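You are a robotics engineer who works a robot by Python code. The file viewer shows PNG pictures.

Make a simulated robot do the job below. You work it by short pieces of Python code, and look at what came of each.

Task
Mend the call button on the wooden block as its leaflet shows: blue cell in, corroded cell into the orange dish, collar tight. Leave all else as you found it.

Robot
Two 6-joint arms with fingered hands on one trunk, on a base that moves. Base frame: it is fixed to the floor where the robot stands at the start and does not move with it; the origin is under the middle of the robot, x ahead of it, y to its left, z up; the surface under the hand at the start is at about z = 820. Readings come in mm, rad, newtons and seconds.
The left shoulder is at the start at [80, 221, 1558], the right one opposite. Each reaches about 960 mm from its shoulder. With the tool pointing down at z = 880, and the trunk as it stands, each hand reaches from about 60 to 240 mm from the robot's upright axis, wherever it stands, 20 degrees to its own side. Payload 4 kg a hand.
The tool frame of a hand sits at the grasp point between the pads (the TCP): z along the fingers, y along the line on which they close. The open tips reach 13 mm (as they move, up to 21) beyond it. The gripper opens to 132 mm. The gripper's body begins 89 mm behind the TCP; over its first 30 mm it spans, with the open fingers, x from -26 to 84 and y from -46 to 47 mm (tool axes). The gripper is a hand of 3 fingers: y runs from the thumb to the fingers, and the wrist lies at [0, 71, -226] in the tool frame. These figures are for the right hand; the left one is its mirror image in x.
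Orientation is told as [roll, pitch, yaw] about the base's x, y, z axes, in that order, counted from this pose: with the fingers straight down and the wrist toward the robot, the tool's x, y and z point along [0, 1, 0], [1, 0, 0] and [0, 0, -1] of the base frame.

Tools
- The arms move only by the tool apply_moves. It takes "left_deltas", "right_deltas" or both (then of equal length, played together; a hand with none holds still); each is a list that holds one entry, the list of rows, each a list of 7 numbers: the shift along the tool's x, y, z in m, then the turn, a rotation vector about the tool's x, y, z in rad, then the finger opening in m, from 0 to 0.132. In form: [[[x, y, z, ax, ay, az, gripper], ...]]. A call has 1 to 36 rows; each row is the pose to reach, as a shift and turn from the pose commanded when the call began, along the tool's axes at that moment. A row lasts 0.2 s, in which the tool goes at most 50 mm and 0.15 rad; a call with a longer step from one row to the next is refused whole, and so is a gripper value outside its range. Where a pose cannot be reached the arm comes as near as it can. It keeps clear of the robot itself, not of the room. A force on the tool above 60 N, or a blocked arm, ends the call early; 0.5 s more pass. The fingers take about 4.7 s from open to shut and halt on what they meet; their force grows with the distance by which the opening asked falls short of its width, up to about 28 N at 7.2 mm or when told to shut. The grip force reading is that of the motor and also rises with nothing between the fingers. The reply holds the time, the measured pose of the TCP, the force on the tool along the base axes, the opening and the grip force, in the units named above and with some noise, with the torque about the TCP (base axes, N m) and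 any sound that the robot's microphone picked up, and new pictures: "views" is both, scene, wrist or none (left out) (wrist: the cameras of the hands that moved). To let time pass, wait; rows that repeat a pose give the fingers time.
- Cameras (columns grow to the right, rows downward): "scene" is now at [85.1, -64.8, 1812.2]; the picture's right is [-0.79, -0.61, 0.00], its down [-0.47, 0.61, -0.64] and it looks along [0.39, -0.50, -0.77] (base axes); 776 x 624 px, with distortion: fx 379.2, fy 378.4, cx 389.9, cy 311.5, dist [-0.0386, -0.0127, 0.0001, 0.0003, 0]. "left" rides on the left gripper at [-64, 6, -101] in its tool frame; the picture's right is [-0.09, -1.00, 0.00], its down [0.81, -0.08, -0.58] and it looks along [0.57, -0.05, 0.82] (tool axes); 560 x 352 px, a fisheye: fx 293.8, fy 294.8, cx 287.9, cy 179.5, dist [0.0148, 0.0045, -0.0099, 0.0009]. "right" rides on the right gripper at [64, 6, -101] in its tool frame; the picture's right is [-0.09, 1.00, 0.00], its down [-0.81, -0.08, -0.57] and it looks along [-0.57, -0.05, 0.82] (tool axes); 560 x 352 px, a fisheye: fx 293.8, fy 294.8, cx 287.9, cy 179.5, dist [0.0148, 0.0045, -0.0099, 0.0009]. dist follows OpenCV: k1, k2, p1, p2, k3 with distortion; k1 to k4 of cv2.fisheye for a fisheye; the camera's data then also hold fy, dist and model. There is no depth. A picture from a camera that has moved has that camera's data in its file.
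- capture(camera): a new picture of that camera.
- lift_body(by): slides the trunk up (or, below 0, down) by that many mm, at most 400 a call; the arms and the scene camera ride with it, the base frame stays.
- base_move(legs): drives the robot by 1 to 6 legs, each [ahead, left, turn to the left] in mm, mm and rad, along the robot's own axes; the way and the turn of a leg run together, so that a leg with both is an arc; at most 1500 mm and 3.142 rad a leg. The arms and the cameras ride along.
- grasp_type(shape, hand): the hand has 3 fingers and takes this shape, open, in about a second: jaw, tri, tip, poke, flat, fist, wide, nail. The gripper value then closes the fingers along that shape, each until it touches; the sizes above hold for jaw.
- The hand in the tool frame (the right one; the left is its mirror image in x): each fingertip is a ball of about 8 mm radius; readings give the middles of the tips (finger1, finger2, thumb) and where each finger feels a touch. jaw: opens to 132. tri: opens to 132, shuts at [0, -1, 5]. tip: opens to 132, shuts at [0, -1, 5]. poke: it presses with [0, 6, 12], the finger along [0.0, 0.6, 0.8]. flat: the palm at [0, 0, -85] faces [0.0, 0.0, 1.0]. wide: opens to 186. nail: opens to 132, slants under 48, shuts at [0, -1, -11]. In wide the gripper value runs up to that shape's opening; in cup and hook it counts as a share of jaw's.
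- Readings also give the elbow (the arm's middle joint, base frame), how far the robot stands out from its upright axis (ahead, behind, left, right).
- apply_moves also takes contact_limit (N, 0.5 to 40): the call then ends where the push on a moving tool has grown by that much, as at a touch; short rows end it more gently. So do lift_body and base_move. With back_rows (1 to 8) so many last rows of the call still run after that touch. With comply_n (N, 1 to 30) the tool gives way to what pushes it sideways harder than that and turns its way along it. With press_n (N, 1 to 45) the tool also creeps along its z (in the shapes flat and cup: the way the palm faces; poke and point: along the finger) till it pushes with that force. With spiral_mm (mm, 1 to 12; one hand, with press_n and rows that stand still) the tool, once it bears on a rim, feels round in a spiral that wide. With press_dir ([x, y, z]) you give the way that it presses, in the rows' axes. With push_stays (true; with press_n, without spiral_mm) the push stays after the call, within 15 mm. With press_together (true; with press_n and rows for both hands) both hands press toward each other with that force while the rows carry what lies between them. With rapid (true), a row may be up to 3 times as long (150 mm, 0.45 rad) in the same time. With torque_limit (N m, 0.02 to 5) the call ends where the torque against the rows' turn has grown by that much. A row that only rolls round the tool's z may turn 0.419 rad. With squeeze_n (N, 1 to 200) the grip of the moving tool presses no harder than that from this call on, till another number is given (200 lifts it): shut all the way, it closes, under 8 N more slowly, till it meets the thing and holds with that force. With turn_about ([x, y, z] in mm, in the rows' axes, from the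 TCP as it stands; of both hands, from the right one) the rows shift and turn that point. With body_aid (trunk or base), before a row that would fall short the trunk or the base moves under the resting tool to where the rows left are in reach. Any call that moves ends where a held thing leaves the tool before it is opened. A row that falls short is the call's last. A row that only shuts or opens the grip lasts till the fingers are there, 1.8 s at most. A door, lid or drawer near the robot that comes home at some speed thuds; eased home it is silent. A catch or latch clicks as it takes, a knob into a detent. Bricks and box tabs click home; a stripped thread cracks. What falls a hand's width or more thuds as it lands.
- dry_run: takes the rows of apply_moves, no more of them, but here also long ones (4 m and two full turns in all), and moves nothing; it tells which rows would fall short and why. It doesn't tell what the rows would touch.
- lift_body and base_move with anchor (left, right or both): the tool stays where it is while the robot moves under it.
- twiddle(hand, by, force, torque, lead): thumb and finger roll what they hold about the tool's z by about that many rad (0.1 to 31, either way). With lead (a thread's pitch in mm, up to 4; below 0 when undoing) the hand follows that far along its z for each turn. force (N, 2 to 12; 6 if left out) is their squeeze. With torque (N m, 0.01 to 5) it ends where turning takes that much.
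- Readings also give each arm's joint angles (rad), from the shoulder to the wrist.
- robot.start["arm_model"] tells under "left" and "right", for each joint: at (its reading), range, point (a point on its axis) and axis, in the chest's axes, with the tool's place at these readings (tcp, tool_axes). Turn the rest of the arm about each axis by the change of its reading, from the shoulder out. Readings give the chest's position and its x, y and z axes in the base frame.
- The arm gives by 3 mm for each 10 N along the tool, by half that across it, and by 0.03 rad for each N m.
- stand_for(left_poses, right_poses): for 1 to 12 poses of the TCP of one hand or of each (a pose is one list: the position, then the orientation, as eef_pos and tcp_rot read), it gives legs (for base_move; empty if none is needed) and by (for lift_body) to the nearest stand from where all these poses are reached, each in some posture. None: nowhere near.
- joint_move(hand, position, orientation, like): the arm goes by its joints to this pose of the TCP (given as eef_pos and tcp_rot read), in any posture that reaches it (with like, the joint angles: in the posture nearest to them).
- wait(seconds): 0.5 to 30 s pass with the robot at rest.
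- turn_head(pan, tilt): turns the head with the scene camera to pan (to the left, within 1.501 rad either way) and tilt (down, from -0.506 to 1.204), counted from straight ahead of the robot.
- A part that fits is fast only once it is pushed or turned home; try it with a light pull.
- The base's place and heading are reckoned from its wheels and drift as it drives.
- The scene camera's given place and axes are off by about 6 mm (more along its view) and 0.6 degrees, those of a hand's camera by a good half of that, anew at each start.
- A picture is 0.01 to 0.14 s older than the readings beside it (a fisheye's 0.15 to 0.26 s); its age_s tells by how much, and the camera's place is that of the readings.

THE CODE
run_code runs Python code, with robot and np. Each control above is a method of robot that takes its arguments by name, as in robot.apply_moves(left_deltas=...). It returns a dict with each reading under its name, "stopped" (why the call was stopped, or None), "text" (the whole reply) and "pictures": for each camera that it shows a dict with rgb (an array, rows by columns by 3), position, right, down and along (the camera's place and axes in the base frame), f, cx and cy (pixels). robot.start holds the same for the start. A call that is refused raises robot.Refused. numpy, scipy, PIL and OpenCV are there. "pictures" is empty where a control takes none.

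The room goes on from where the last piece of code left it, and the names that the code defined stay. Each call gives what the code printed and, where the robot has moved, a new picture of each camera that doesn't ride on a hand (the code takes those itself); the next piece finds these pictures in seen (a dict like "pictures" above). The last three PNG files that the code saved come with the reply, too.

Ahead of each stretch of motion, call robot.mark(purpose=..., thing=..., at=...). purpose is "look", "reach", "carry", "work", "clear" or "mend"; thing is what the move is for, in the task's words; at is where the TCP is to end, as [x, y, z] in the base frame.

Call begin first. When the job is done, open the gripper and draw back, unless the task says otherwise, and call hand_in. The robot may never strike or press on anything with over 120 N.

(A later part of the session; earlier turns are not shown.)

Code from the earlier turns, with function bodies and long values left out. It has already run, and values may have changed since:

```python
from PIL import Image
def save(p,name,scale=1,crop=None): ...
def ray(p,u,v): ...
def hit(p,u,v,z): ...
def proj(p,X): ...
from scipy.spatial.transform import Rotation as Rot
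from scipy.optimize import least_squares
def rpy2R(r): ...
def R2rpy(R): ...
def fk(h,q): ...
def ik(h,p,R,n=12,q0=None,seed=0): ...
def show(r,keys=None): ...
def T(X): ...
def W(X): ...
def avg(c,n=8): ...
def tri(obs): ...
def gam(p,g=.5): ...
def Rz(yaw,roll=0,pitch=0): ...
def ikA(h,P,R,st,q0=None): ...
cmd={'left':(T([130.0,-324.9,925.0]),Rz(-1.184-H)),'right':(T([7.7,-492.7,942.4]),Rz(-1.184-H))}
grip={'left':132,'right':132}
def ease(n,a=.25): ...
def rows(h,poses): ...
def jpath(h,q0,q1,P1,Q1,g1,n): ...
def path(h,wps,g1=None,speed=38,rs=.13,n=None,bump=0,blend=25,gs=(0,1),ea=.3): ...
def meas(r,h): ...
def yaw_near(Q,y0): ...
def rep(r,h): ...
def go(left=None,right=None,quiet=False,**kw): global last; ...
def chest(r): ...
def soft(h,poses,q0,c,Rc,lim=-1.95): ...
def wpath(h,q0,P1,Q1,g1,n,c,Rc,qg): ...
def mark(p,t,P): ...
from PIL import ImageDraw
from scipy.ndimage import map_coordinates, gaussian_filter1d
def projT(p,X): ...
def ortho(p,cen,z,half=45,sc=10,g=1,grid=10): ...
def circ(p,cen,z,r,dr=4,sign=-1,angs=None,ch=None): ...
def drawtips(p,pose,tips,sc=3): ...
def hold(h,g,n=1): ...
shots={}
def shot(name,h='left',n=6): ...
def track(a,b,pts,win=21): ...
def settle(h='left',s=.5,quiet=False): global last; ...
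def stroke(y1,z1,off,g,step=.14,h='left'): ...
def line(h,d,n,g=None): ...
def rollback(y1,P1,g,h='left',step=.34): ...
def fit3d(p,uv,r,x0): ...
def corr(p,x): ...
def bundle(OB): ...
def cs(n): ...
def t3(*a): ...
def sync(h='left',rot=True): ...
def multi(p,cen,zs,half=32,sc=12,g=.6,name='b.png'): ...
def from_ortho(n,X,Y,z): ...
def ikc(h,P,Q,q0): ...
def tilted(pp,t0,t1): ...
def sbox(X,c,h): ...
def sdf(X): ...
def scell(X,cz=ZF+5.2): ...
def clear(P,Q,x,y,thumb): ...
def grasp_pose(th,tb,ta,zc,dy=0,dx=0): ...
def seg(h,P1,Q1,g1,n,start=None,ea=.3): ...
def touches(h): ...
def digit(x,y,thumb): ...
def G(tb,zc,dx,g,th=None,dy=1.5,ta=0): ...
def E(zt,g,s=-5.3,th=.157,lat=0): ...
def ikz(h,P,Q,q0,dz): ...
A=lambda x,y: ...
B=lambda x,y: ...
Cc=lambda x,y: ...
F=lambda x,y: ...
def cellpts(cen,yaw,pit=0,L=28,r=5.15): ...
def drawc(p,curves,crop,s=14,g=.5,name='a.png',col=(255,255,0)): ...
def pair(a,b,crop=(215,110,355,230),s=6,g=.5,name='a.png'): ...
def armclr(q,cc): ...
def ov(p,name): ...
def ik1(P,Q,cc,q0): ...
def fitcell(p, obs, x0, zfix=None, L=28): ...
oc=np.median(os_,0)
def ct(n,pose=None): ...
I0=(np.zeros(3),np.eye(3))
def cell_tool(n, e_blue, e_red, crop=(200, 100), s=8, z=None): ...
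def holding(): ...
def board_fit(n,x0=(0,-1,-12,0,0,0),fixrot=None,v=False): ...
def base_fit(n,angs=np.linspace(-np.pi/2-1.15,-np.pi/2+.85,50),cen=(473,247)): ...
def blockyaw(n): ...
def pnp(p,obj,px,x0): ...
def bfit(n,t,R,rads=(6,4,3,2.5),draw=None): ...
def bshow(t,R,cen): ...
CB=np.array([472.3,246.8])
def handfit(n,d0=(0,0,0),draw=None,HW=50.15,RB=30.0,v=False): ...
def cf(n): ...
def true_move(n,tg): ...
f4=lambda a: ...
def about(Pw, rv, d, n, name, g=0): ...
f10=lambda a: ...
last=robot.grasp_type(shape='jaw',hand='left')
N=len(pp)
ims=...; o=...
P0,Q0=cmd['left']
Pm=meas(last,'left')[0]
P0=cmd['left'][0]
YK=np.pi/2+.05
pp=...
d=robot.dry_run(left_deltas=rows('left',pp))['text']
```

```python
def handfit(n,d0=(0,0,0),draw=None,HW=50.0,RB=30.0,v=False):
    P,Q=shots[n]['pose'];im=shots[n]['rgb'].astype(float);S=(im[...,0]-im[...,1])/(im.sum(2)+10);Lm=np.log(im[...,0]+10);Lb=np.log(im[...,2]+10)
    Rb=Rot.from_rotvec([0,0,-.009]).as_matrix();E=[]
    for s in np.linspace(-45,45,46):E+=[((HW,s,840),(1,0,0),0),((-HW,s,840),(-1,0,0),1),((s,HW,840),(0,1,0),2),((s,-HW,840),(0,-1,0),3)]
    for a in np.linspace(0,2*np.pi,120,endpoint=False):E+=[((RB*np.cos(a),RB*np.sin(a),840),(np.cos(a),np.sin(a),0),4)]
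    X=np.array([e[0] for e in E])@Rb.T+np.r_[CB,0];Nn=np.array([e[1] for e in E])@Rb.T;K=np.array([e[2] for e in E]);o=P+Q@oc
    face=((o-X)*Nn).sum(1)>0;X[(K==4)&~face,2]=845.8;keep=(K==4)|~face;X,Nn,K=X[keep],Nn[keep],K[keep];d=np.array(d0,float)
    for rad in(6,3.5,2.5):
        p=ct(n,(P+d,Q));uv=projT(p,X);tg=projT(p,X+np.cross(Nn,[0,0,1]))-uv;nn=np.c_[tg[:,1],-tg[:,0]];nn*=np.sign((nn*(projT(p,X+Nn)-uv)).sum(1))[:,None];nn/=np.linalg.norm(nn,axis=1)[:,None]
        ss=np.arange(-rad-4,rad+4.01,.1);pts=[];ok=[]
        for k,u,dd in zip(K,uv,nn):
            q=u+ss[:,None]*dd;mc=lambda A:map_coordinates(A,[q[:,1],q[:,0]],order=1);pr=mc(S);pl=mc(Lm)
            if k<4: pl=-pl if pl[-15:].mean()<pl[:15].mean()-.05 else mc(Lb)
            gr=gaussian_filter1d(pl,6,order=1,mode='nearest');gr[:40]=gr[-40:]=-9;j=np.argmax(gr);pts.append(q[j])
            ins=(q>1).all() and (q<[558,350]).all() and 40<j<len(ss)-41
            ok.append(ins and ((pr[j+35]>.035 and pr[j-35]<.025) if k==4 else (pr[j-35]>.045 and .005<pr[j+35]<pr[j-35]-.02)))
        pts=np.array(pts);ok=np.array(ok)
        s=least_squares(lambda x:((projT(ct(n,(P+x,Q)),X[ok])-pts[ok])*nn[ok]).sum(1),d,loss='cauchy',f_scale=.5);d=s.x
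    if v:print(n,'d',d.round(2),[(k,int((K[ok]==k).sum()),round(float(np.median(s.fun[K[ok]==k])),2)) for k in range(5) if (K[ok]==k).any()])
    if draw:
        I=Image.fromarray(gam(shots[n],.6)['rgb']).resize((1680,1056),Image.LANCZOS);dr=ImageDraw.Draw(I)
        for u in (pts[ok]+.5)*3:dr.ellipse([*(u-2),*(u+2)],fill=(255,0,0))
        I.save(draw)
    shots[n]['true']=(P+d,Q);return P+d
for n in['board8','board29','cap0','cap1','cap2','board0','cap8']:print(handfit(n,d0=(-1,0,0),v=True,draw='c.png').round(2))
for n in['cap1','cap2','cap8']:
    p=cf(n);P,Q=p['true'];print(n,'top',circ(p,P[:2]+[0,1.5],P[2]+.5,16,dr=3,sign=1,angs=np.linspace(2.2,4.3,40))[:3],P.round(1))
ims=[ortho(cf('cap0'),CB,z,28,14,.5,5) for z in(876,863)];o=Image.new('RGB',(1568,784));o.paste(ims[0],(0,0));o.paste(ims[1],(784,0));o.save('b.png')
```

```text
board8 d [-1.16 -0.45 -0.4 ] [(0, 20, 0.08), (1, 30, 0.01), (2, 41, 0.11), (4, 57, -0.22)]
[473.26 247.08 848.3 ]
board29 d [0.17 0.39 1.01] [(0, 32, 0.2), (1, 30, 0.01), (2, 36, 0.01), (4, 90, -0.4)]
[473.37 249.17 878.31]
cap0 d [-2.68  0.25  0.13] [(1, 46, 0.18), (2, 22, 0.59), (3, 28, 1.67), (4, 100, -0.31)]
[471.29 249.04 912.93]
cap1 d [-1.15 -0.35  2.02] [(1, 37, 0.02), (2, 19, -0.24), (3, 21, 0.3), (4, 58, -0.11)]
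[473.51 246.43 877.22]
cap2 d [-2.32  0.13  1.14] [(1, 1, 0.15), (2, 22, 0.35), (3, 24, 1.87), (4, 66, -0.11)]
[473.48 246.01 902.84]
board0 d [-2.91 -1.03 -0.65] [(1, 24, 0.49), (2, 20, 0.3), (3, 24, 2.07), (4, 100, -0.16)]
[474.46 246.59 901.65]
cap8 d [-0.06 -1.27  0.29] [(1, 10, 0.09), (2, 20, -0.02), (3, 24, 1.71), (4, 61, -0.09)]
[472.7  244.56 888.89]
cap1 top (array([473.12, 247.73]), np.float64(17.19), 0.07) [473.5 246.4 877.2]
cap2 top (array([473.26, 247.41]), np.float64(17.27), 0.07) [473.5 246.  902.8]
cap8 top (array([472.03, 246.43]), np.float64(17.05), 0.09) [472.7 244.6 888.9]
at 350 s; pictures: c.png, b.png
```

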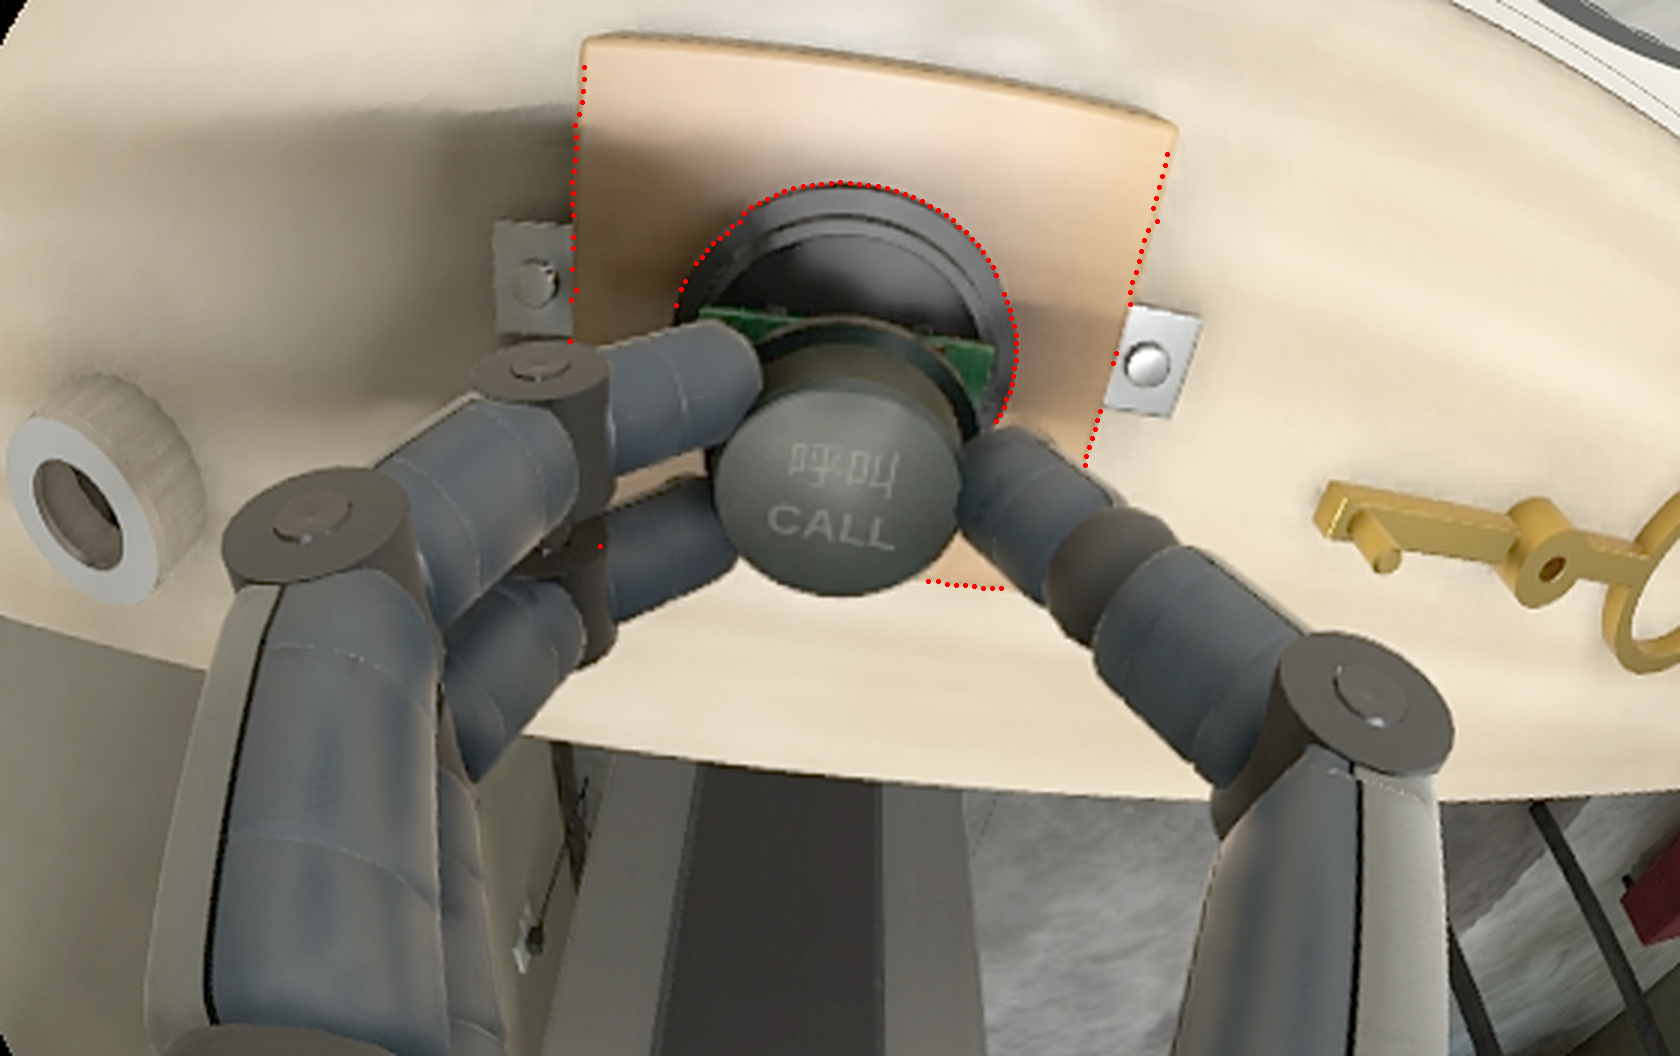

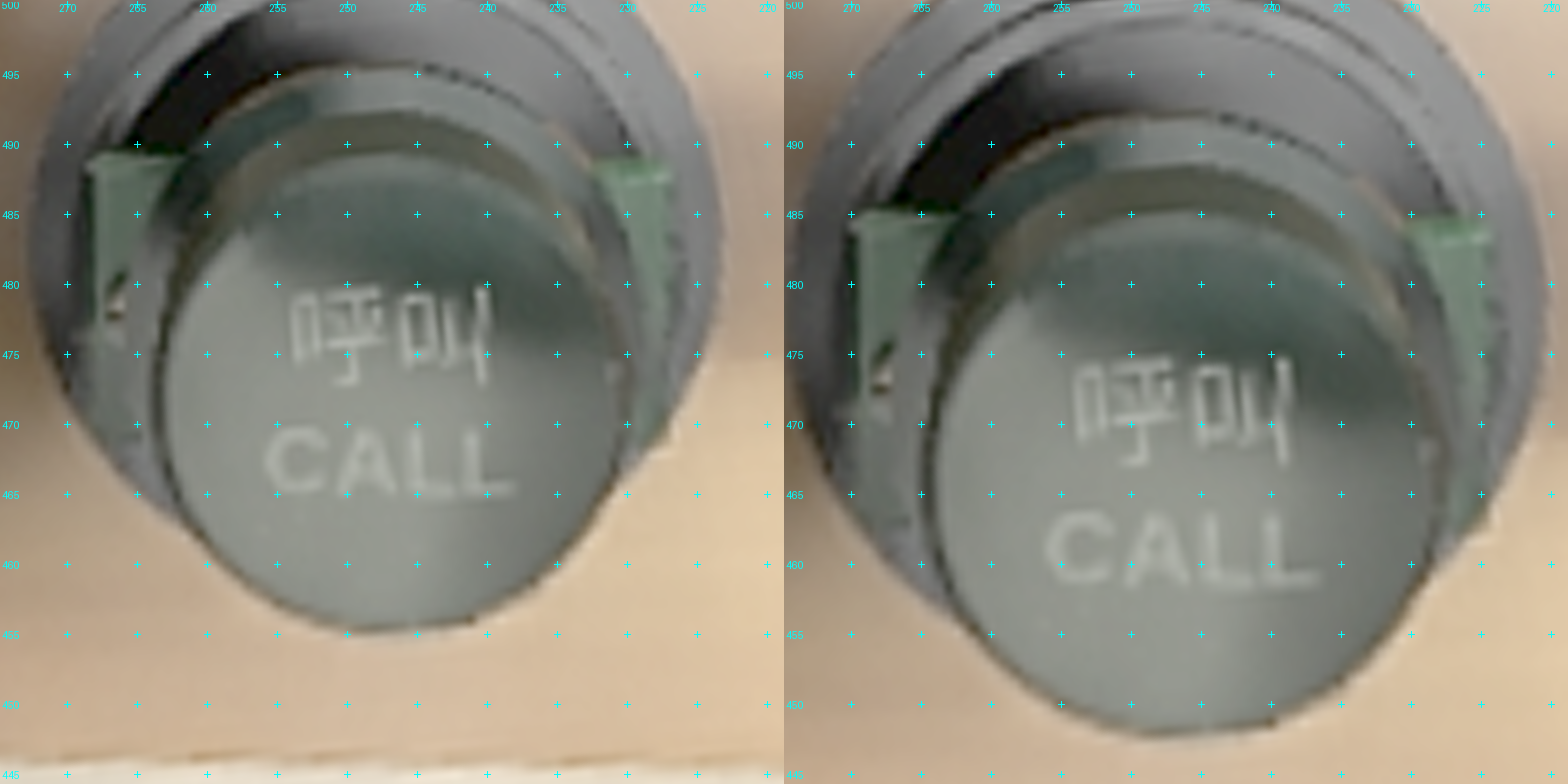

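```python
P0,Q0=cmd['left']
r=go(left=[(P0+[.5,.6,-z],Q0,20) for z in(1,3,5,6.5,8,9.2,10.4,11.4,12.2,13,13.8,14.6,15.4)],contact_limit=2)
settle('left');shot('cap9');print(handfit('cap9',v=True))
pair('cap1','cap9',crop=(170,50,410,250),s=4,g=.5)
p=cf('cap9');P,Q=p['true'];print('top',circ(p,P[:2]+[0,1.5],P[2]+.5,16,dr=3,sign=1,angs=np.linspace(2.2,4.3,40))[:3])
```

```text
left t 351.4 P [472.4 243.6 881.7] rpy [-0.003 -0.002  1.618] F [ 0.4  0.9 -0.6] M [0.02 0.   0.02] gap 28.2 gf 7.8 stop stopped in row 7 (left hand): the force on the tool changed by as much as was asked; the commanded pose now lies on the row's line, as far along as the tool got
    left_touch : [[-7.9, 15.6, 5.3], [9.7, 16.9, 4.8], [0.9, -15.5, 3.5]]
    left joints allow a turn about the tool's z of : [1.745, -0.698]
    stopped in row 7 (left hand) : the force on the tool changed by as much as was asked; the commanded pose now lies on the row's line, as far along as the tool got
rest left [472.4 243.5 881.3] [-0.003 -0.002  1.618] Fm [ 0.9  0.7 -0.1] M [0.   0.   0.01] gap 28.3 gf 8.1 [[-11.8, 21.1, 4.3], [12.8, 22.1, 5.2], [0.4, -22.1, 3.4]] [('left_touch', [[-7.9, 17.3, 7.3], [9.4, 17.6, 5.2], [1.2, -14.0, 3.2]])]
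cap9 d [-0.09  0.54  0.83] [(1, 16, 0.17), (2, 22, -0.04), (3, 21, 1.54), (4, 63, -0.24)]
[472.359 244.009 882.133]
top (array([471.45, 246.01]), np.float64(16.75), 0.11)
at 352 s; pictures: scene, a.png
```

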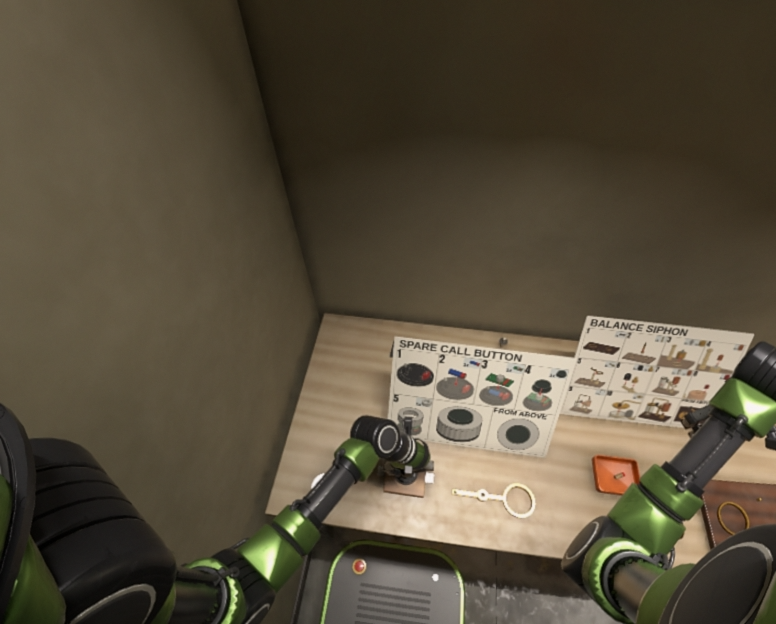

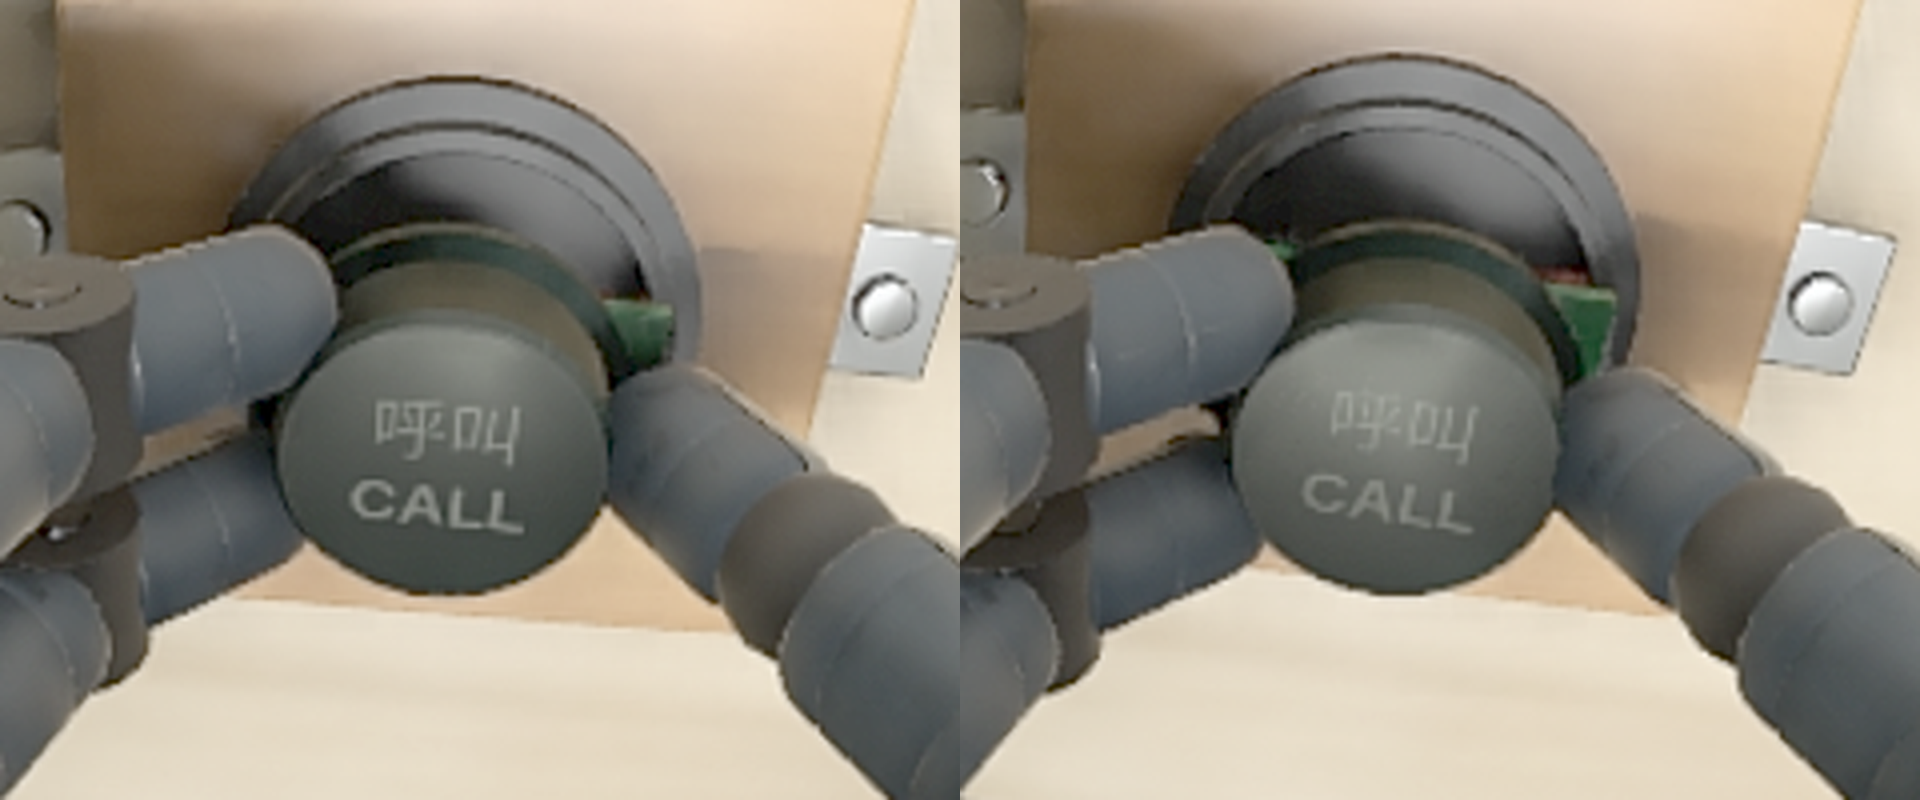

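```python
P0,Q0=cmd['left']
r=go(left=[(P0+[1.1,1.1,-z],Q0,20) for z in(.3,1.3,2.4,3.4,4.4,5.2,6,6.8,7.6)],contact_limit=3.2)
settle('left');shot('cap10');print(handfit('cap10',v=True))
pair('cap1','cap10',crop=(170,50,410,250),s=4,g=.5)
p=cf('cap10');P,Q=p['true'];print('top',circ(p,P[:2]+[0,1.5],P[2]+.5,16,dr=3,sign=1,angs=np.linspace(2.2,4.3,40))[:3])
```

```text
left t 354.6 P [474.4 246.  875.8] rpy [-0.001 -0.002  1.618] F [-0.3  0.4  1.8] M [-0.04 -0.04  0.01] gap 28.6 gf 8.1 stop stopped in row 9 (left hand): the force on the tool changed by as much as was asked; the commanded pose now lies on the row's line, as far along as the tool got
    left_touch : [[-8.3, 16.1, 6.6], [8.3, 17.0, 5.0], [1.5, -15.3, 3.7]]
    left joints allow a turn about the tool's z of : [1.92, -0.698]
    stopped in row 9 (left hand) : the force on the tool changed by as much as was asked; the commanded pose now lies on the row's line, as far along as the tool got
rest left [474.4 246.  875.8] [-0.001 -0.002  1.618] Fm [0.3 0.3 1.6] M [-0.01  0.02  0.  ] gap 28.6 gf 8.0 [[-11.8, 21.1, 4.3], [12.6, 22.5, 4.4], [0.4, -22.1, 3.4]] [('left_touch', [[-8.1, 17.5, 7.3], [8.1, 17.6, 5.0], [0.9, -14.3, 3.7]])]
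cap10 d [-0.29 -0.23  1.22] [(1, 34, 0.07), (2, 21, -0.33), (3, 21, 0.27), (4, 58, -0.1)]
[474.071 245.811 877.015]
top (array([472.86, 247.46]), np.float64(16.77), 0.09)
at 355 s; pictures: scene, a.png
```

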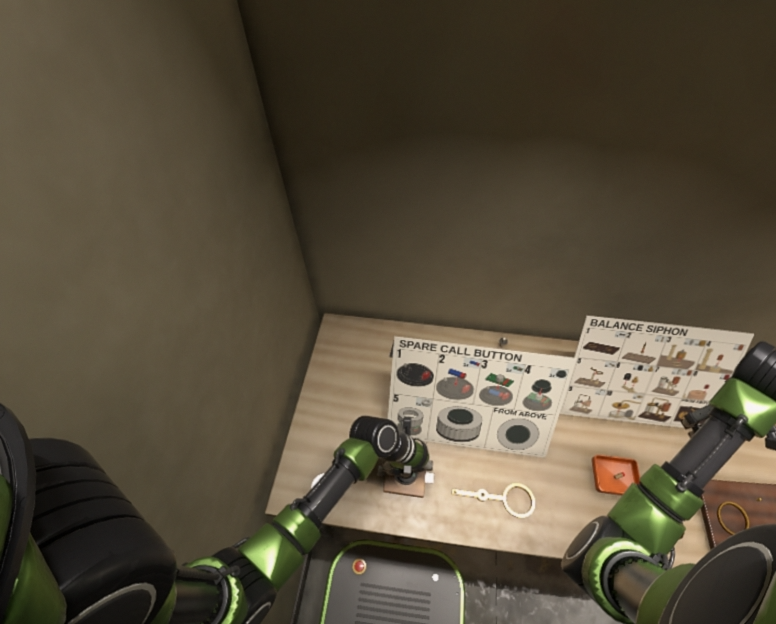

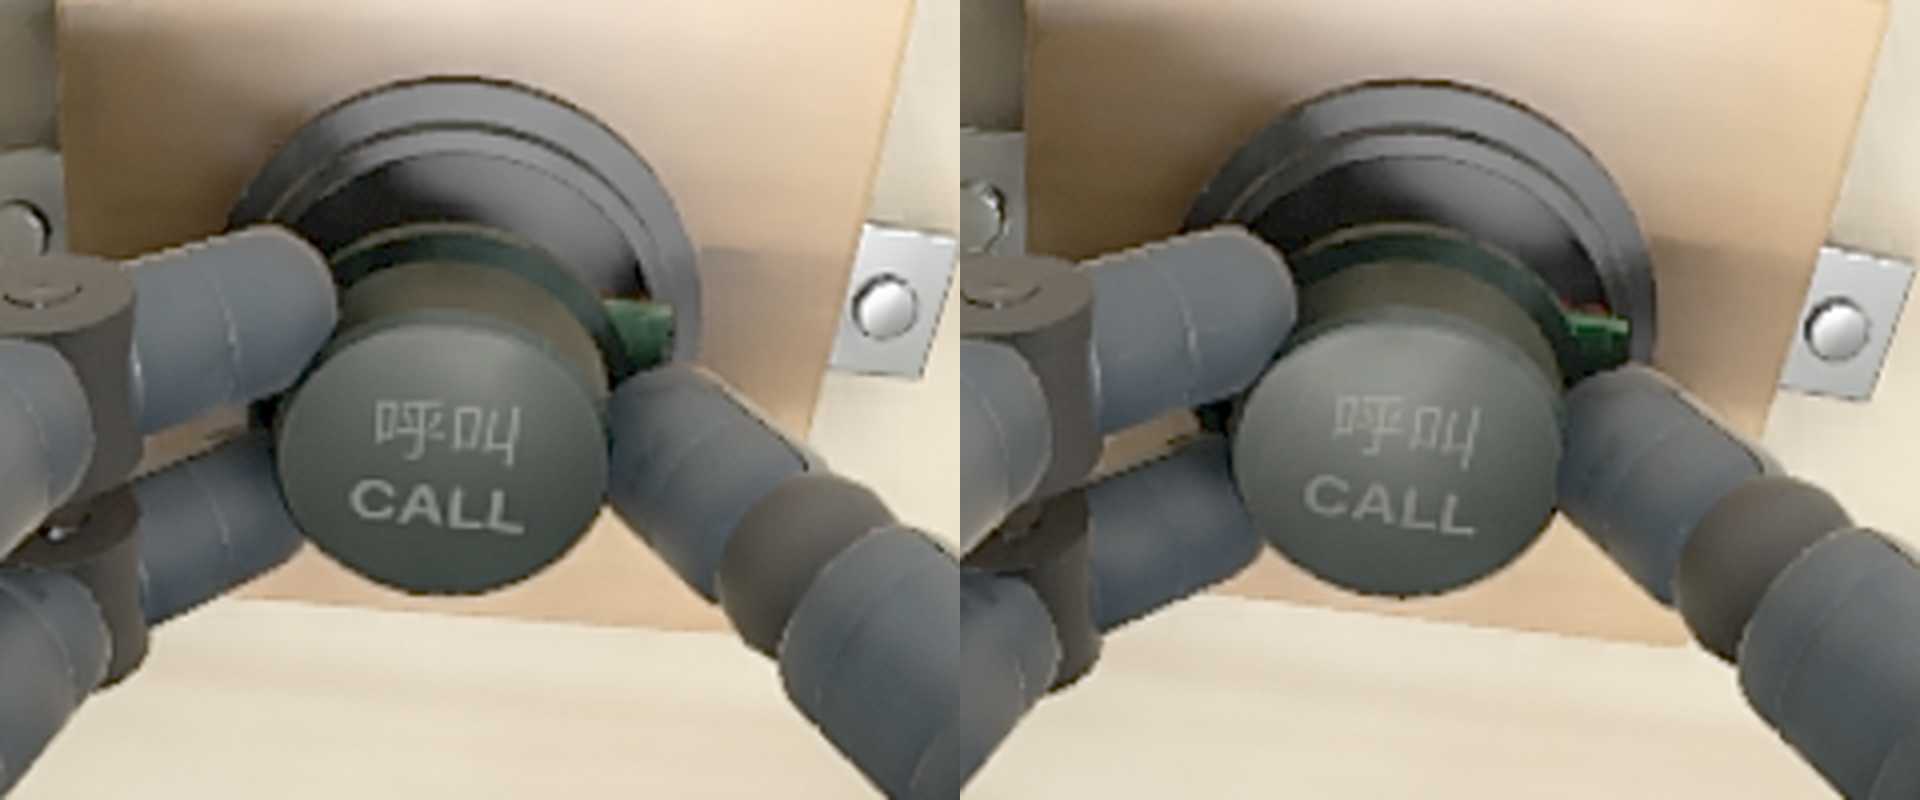

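```python
ims=[]
for n in['hover0']+['collar%d'%i for i in range(10)]:
    s=shots[n];print(n,s.get('hand'),s['pose'][0].round(1),R2rpy(s['pose'][1]).round(3),s['tips'])
    ims.append(Image.fromarray(gam(s,.7)['rgb']).resize((560,352),Image.LANCZOS))
o=Image.new('RGB',(1680,1408));[o.paste(im,(560*(i%3),352*(i//3))) for i,im in enumerate(ims)];o.save('a.png')
mark('clear','cap',(473,250,905))
P0,Q0=cmd['left']
r=go(left=hold('left',42,2),squeeze_n=200)
pp=seg('left',P0+[-1,3,30],Rz(1.66),66,5)
r=go(left=pp)
if r['stopped']: r=go(left=seg('left',P0+[-1,3,30],Rz(1.66),66,5))
settle('left');shot('cap11');print(handfit('cap11',v=True))
ims=[ortho(cf(n),CB,876,30,13,.5,5) for n in('cap0','cap11')];o=Image.new('RGB',(1560,780));o.paste(ims[0],(0,0));o.paste(ims[1],(780,0));o.save('b.png')
```

```text
hover0 left [482.4 252.9 936.6] [ 0.006 -0.005 -2.991] [[-12.9, 52.0, 4.9], [11.7, 52.0, 5.1], [-0.4, -53.3, 5.2]]
collar0 left [474.6 250.8 864.7] [-0.007 -0.001 -2.999] [[-12.4, 49.8, 4.6], [11.8, 50.0, 5.1], [0.5, -50.6, 3.8]]
collar1 left [474.6 250.6 864.3] [ 0.003 -0.001 -2.998] [[-11.2, 32.2, 5.3], [11.4, 34.0, 5.4], [0.0, -35.7, 4.8]]
collar2 left [472.5 248.  864. ] [-0.004 -0.008 -1.554] [[-11.2, 32.2, 5.3], [11.4, 34.0, 5.4], [-0.4, -33.4, 2.4]]
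collar3 left [477.5 249.5 865.8] [-0.006  0.005  2.197] [[-11.2, 32.2, 5.3], [11.4, 34.0, 5.4], [-1.3, -35.3, 3.6]]
collar4 left [477.6 249.5 865.7] [-0.006  0.005  2.197] [[-11.2, 32.2, 5.3], [11.4, 34.0, 5.4], [-1.3, -35.3, 3.6]]
collar5 left [474.4 246.4 867.8] [0.002 0.006 2.204] [[-10.7, 32.8, 5.2], [11.9, 32.6, 5.0], [0.0, -34.6, 3.9]]
collar6 left [472.7 247.3 869.1] [-0.001  0.006  2.201] [[-11.8, 33.1, 4.8], [11.9, 32.4, 6.3], [-0.7, -34.9, 4.5]]
collar7 left [474.6 247.  911.8] [0.    0.004 2.201] [[-11.8, 33.1, 4.8], [11.9, 32.4, 6.3], [-0.7, -34.9, 4.5]]
collar8 left [474.6 247.  911.8] [0.    0.004 2.201] [[-11.8, 33.1, 4.8], [11.9, 32.4, 6.3], [-0.7, -34.9, 4.5]]
collar9 left [414.1 443.5 845.7] [-0.005  0.004  2.   ] [[-11.8, 33.1, 4.8], [11.9, 32.4, 6.3], [-0.7, -34.9, 4.5]]
left t 356.5 P [474.  246.3 875.3] rpy [-0.001  0.     1.618] F [-0.1  0.2  1. ] M [0.03 0.01 0.05] gap 42.6 gf 0.0 stop None
    left_mean force : [-0.12, 0.07, 0.72]
    right_mean force : [-0.08, 0.0, -0.03]
    left joints allow a turn about the tool's z of : [1.92, -0.698]
left t 357.9 P [471.1 249.1 906.1] rpy [ 0.    -0.002  1.661] F [-0.1 -0.2 -0.1] M [-0.01  0.03  0.04] gap 64.5 gf 0.0 stop None
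    left joints allow a turn about the tool's z of : [1.571, -0.698]
rest left [471.3 249.1 906.1] [ 0.    -0.002  1.661] Fm [ 0.3 -0.1  0.3] M [ 0.01  0.01 -0.02] gap 64.7 gf 0.1 [[-11.5, 39.6, 5.2], [12.6, 40.8, 5.3], [0.4, -42.6, 3.7]] []
cap11 d [ 1.37 -0.27  0.8 ] [(1, 46, 0.17), (2, 30, 0.1), (3, 36, 1.26), (4, 98, -0.19)]
[472.662 248.85  906.896]
at 358 s; pictures: scene, a.png, b.png
```

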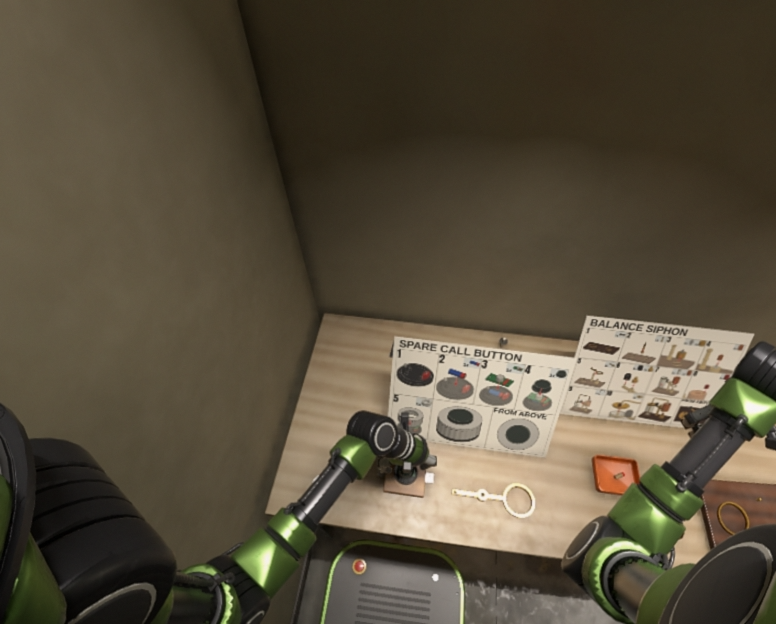

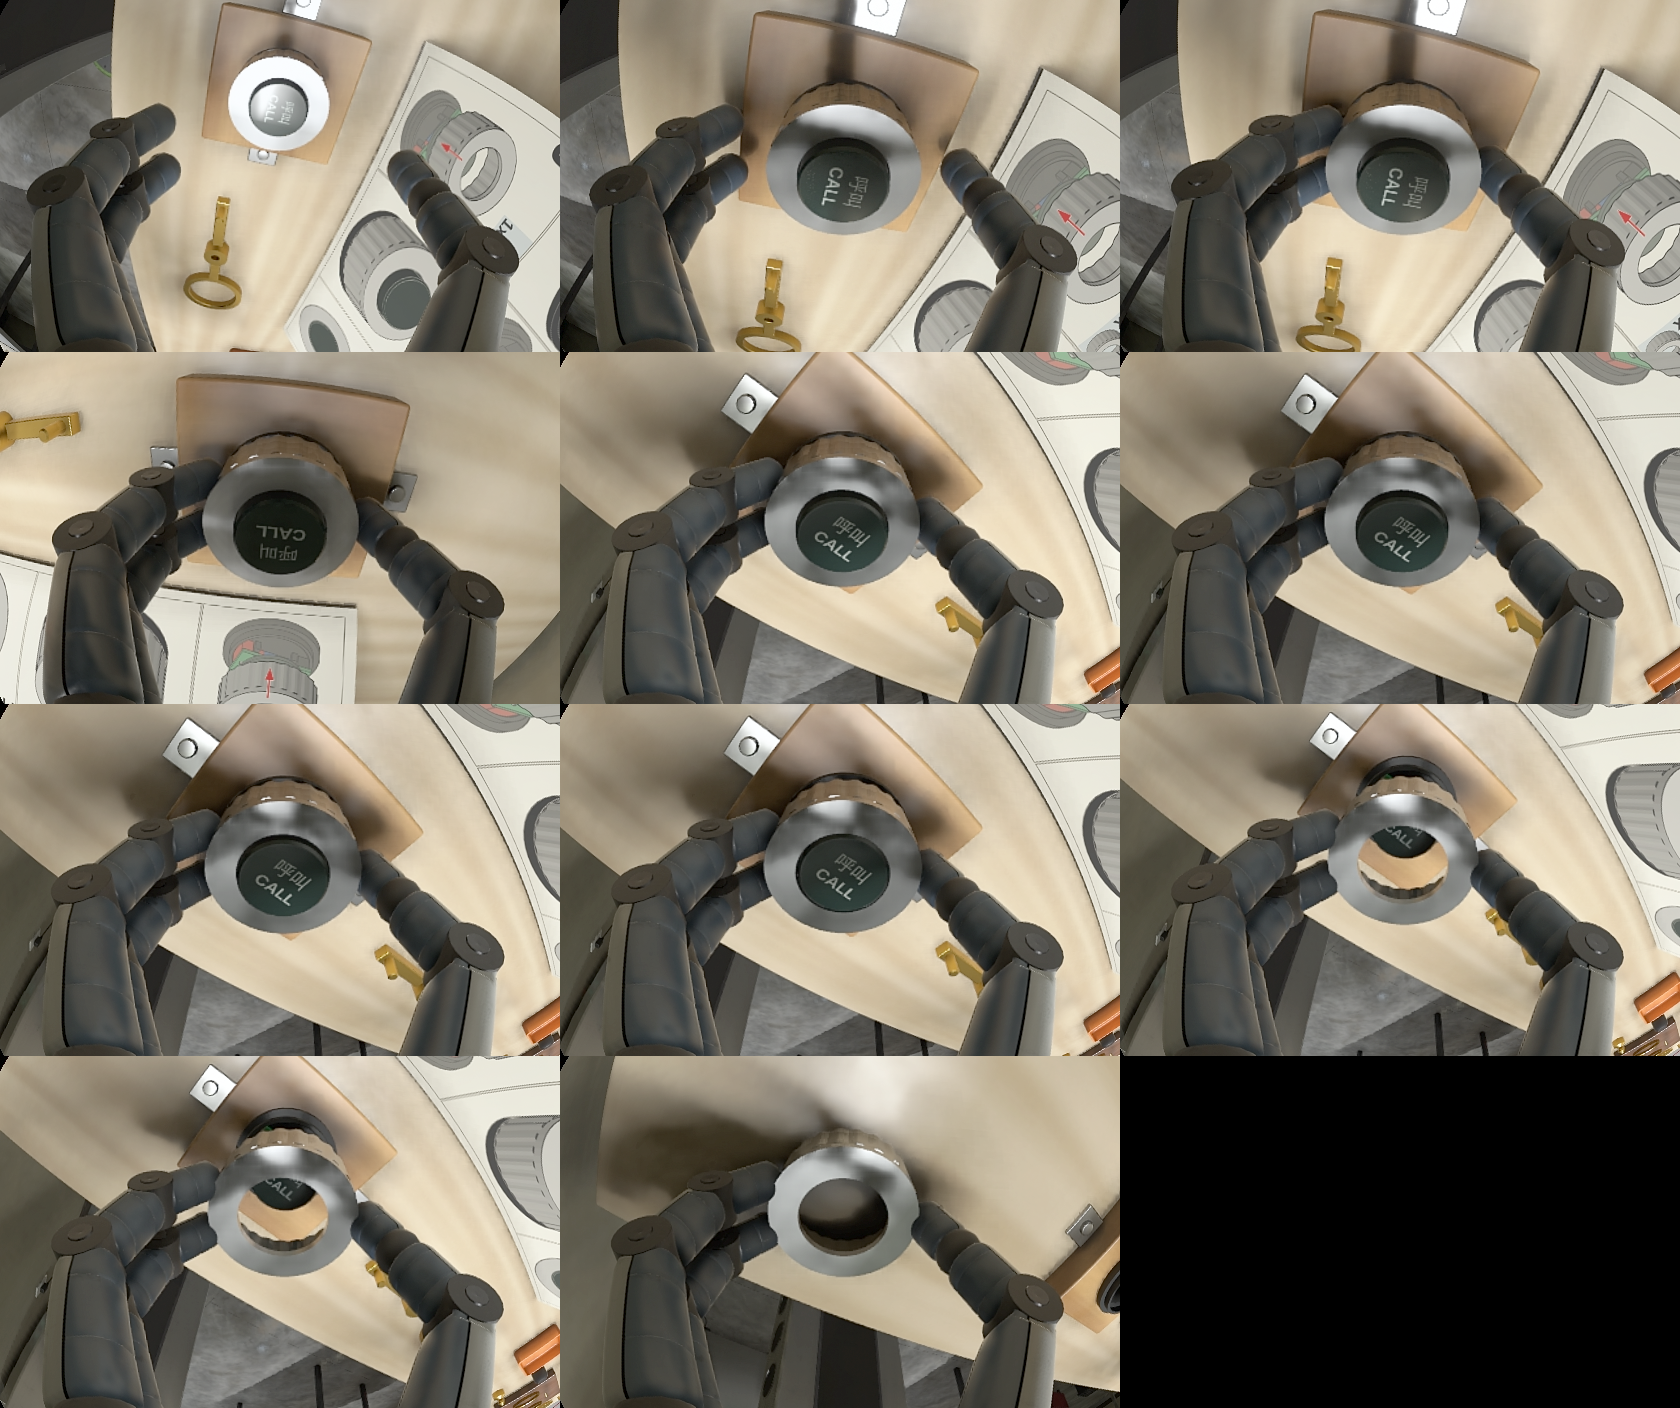

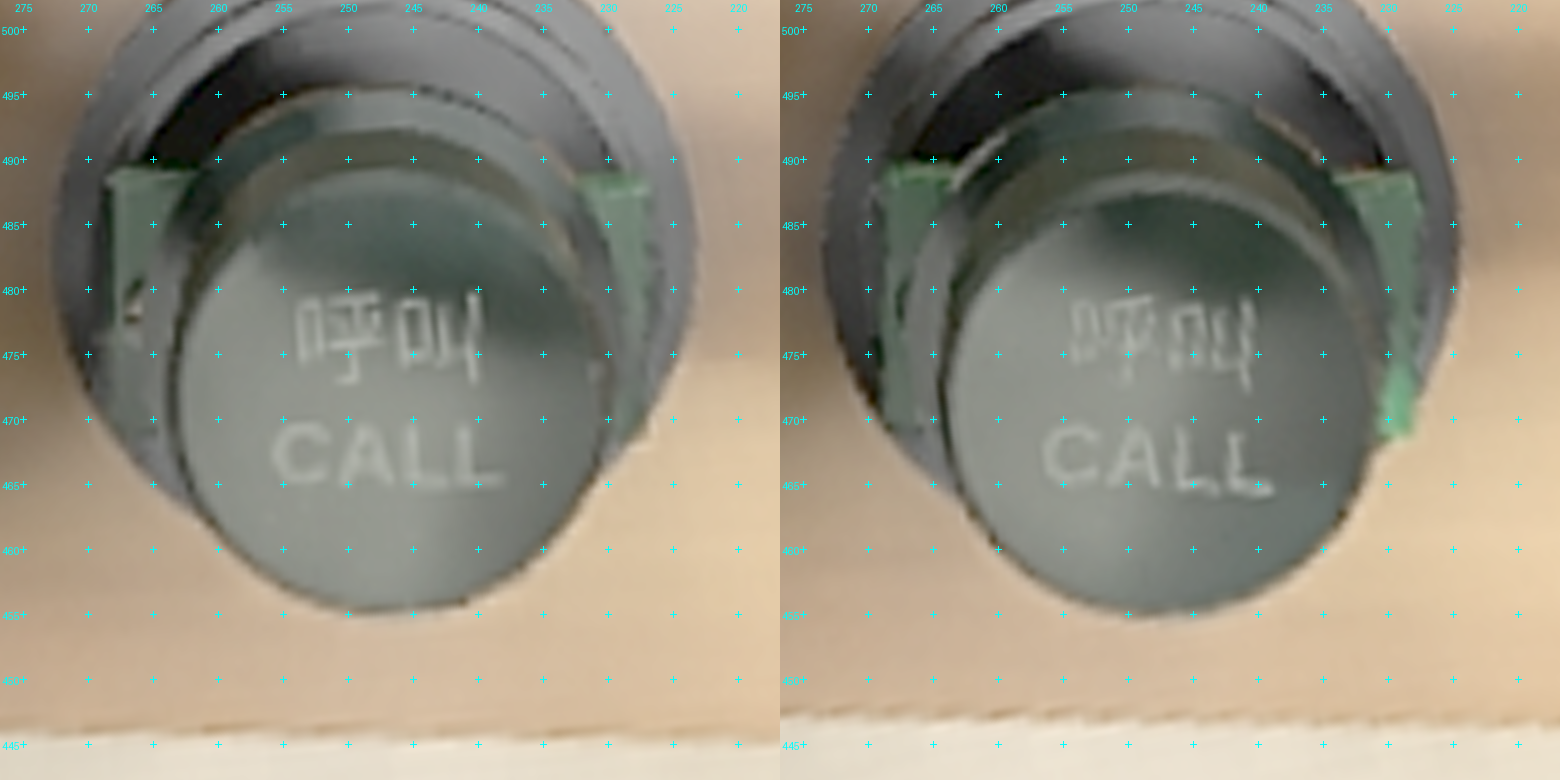

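```python
mark('reach','collar',(414.3,442.4,837.5))
pp=path('left',[((420,420,893),1.97),((414.5,442.4,878),2.0),((414.5,442.4,861),2.0)],g1=76,speed=32,blend=16,ea=.28)
print([p[0].round().tolist() for p in pp]);d=robot.dry_run(left_deltas=rows('left',pp))['text'];print(d)
if d.startswith('every'):
    r=go(left=pp)
    settle('left');shot('collar10');p=ct('collar10')
    multi(p,(414.3,442.6),[844.3],half=42,sc=12,g=.7)
    print(circ(p,(414.3,442.6),844.3,17.7,dr=3,sign=1)[:3])
```

```text
[[471.0, 256.0, 905.0], [466.0, 273.0, 904.0], [458.0, 300.0, 902.0], [449.0, 328.0, 900.0], [440.0, 356.0, 898.0], [431.0, 384.0, 896.0], [423.0, 412.0, 893.0], [416.0, 435.0, 882.0], [415.0, 442.0, 868.0], [414.0, 442.0, 861.0]]
every row is in reach
left fingertips at the last pose, as now bent (base frame): [[602.0, -195.0, 856.0], [584.0, -178.0, 856.0], [537.0, -246.0, 857.0]]
left t 360.9 P [411.4 444.  862.7] rpy [0.005 0.001 2.   ] F [-0.8 -0.3  0.9] M [0.04 0.03 0.01] gap 73.9 gf 0.0 stop None
    left joints allow a turn about the tool's z of : [1.92, -0.873]
rest left [411.1 443.7 862.6] [0.005 0.    1.998] Fm [ 0.  -0.1 -0.2] M [ 0.01 -0.02  0.02] gap 73.9 gf 0.0 [[-11.7, 45.7, 5.2], [11.6, 45.8, 4.7], [0.3, -47.7, 4.9]] []
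(array([410.59, 443.52]), np.float64(18.05), 0.08)
at 361 s; pictures: scene, b.png
```

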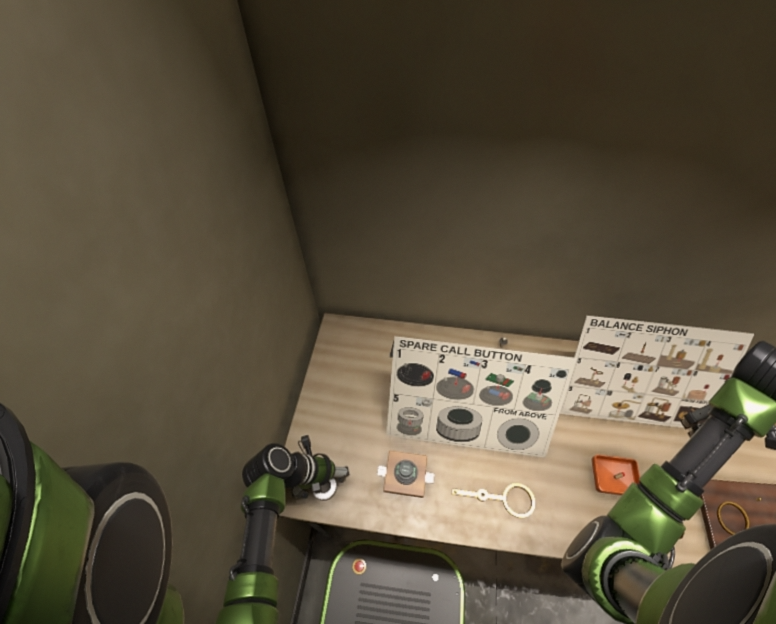

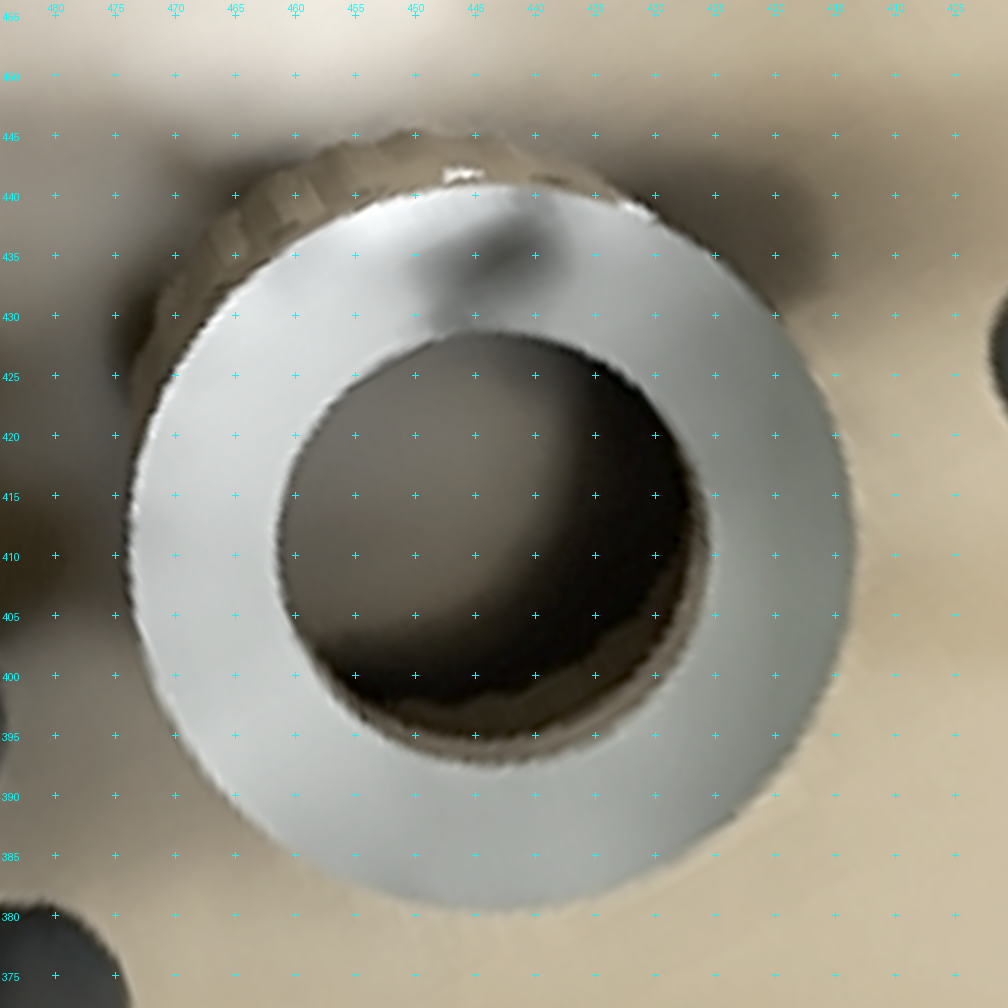

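```python
P0,Q0=cmd['left']
r=go(left=seg('left',P0+[-.8,.3,-24.2],Q0,72,6),contact_limit=3)
r=go(left=hold('left',47,2))
shot('collar11',n=4);print(last['left_fingertips'])
def collar_tool(n,z0=-7):
    p=ct(n,I0);im=p['rgb'].astype(float).mean(2);x=np.array([0,0,z0,0,0.]);ang=np.linspace(0,2*np.pi,90,endpoint=False);U=np.c_[np.cos(ang),np.sin(ang),0*ang]
    tr=lambda x,X:X@Rot.from_rotvec([x[3],x[4],0]).as_matrix().T+x[:3]
    X=np.r_[U*30,U*17.8];Nn=np.r_[U,U];sg=np.r_[-np.ones(90),np.ones(90)]
    for rad in(12,5,2.5):
        uv=projT(p,tr(x,X));nn=projT(p,tr(x,X+Nn))-uv;nn/=np.linalg.norm(nn,axis=1)[:,None];ss=np.arange(-rad-2,rad+2.01,.1);pts=[]
        for s_,u,d in zip(sg,uv,nn):
            q=u+ss[:,None]*d;gr=gaussian_filter1d(map_coordinates(im,[q[:,1],q[:,0]],order=1),6,order=1,mode='nearest');gr=abs(gr);gr[:20]=gr[-20:]=-9;pts.append(q[np.argmax(gr)])
        pts=np.array(pts);s=least_squares(lambda x:((projT(p,tr(x,X))-pts)*nn).sum(1),x,loss='cauchy',f_scale=.4);x=s.x
    return x.round(3)
for n in['collar1','collar3','collar5','collar6','collar11']:print(n,collar_tool(n))
print(collar_tool('collar9',0),collar_tool('collar10',17))
pair('collar6','collar11',crop=(170,50,410,250),s=4,g=.7)
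```

```text
left t 363.0 P [411.1 442.3 836. ] rpy [0.005 0.    1.998] F [-0.1  0.9 -0.1] M [0.01 0.01 0.01] gap 72.6 gf 0.2 stop None
    left joints allow a turn about the tool's z of : [4.887, -0.873]
left t 364.5 P [410.9 442.1 835.9] rpy [0.005 0.    1.998] F [0.1 0.1 0. ] M [-0.01 -0.02 -0.01] gap 52.1 gf 20.4 stop None
    left_mean force : [0.1, 0.06, -0.18]
    left_touch : [[-9.9, 29.9, 5.0], [9.9, 28.3, 5.1], [-0.6, -27.3, 2.7]]
    right_mean force : [-0.25, 0.0, -0.01]
    left joints allow a turn about the tool's z of : [4.887, -0.873]
[[-12.0, 33.6, 4.2], [10.9, 34.3, 4.8], [0.5, -33.2, 2.9]]
collar1 [ 2.79   0.158 -9.129  0.346  6.439]
collar3 [ 3.076  0.576 -6.556 -1.618  6.073]
collar5 [ 0.269  0.477 -6.194 -0.    -0.003]
collar6 [-0.262  0.635 -6.697  0.004 -0.011]
collar11 [-0.539  2.475 -8.215  0.025 -0.009]
[-0.157  0.551 -0.723  0.014  0.009] [-0.203  0.122 17.068 -0.001 -0.002]
at 364 s; pictures: scene, a.png
```

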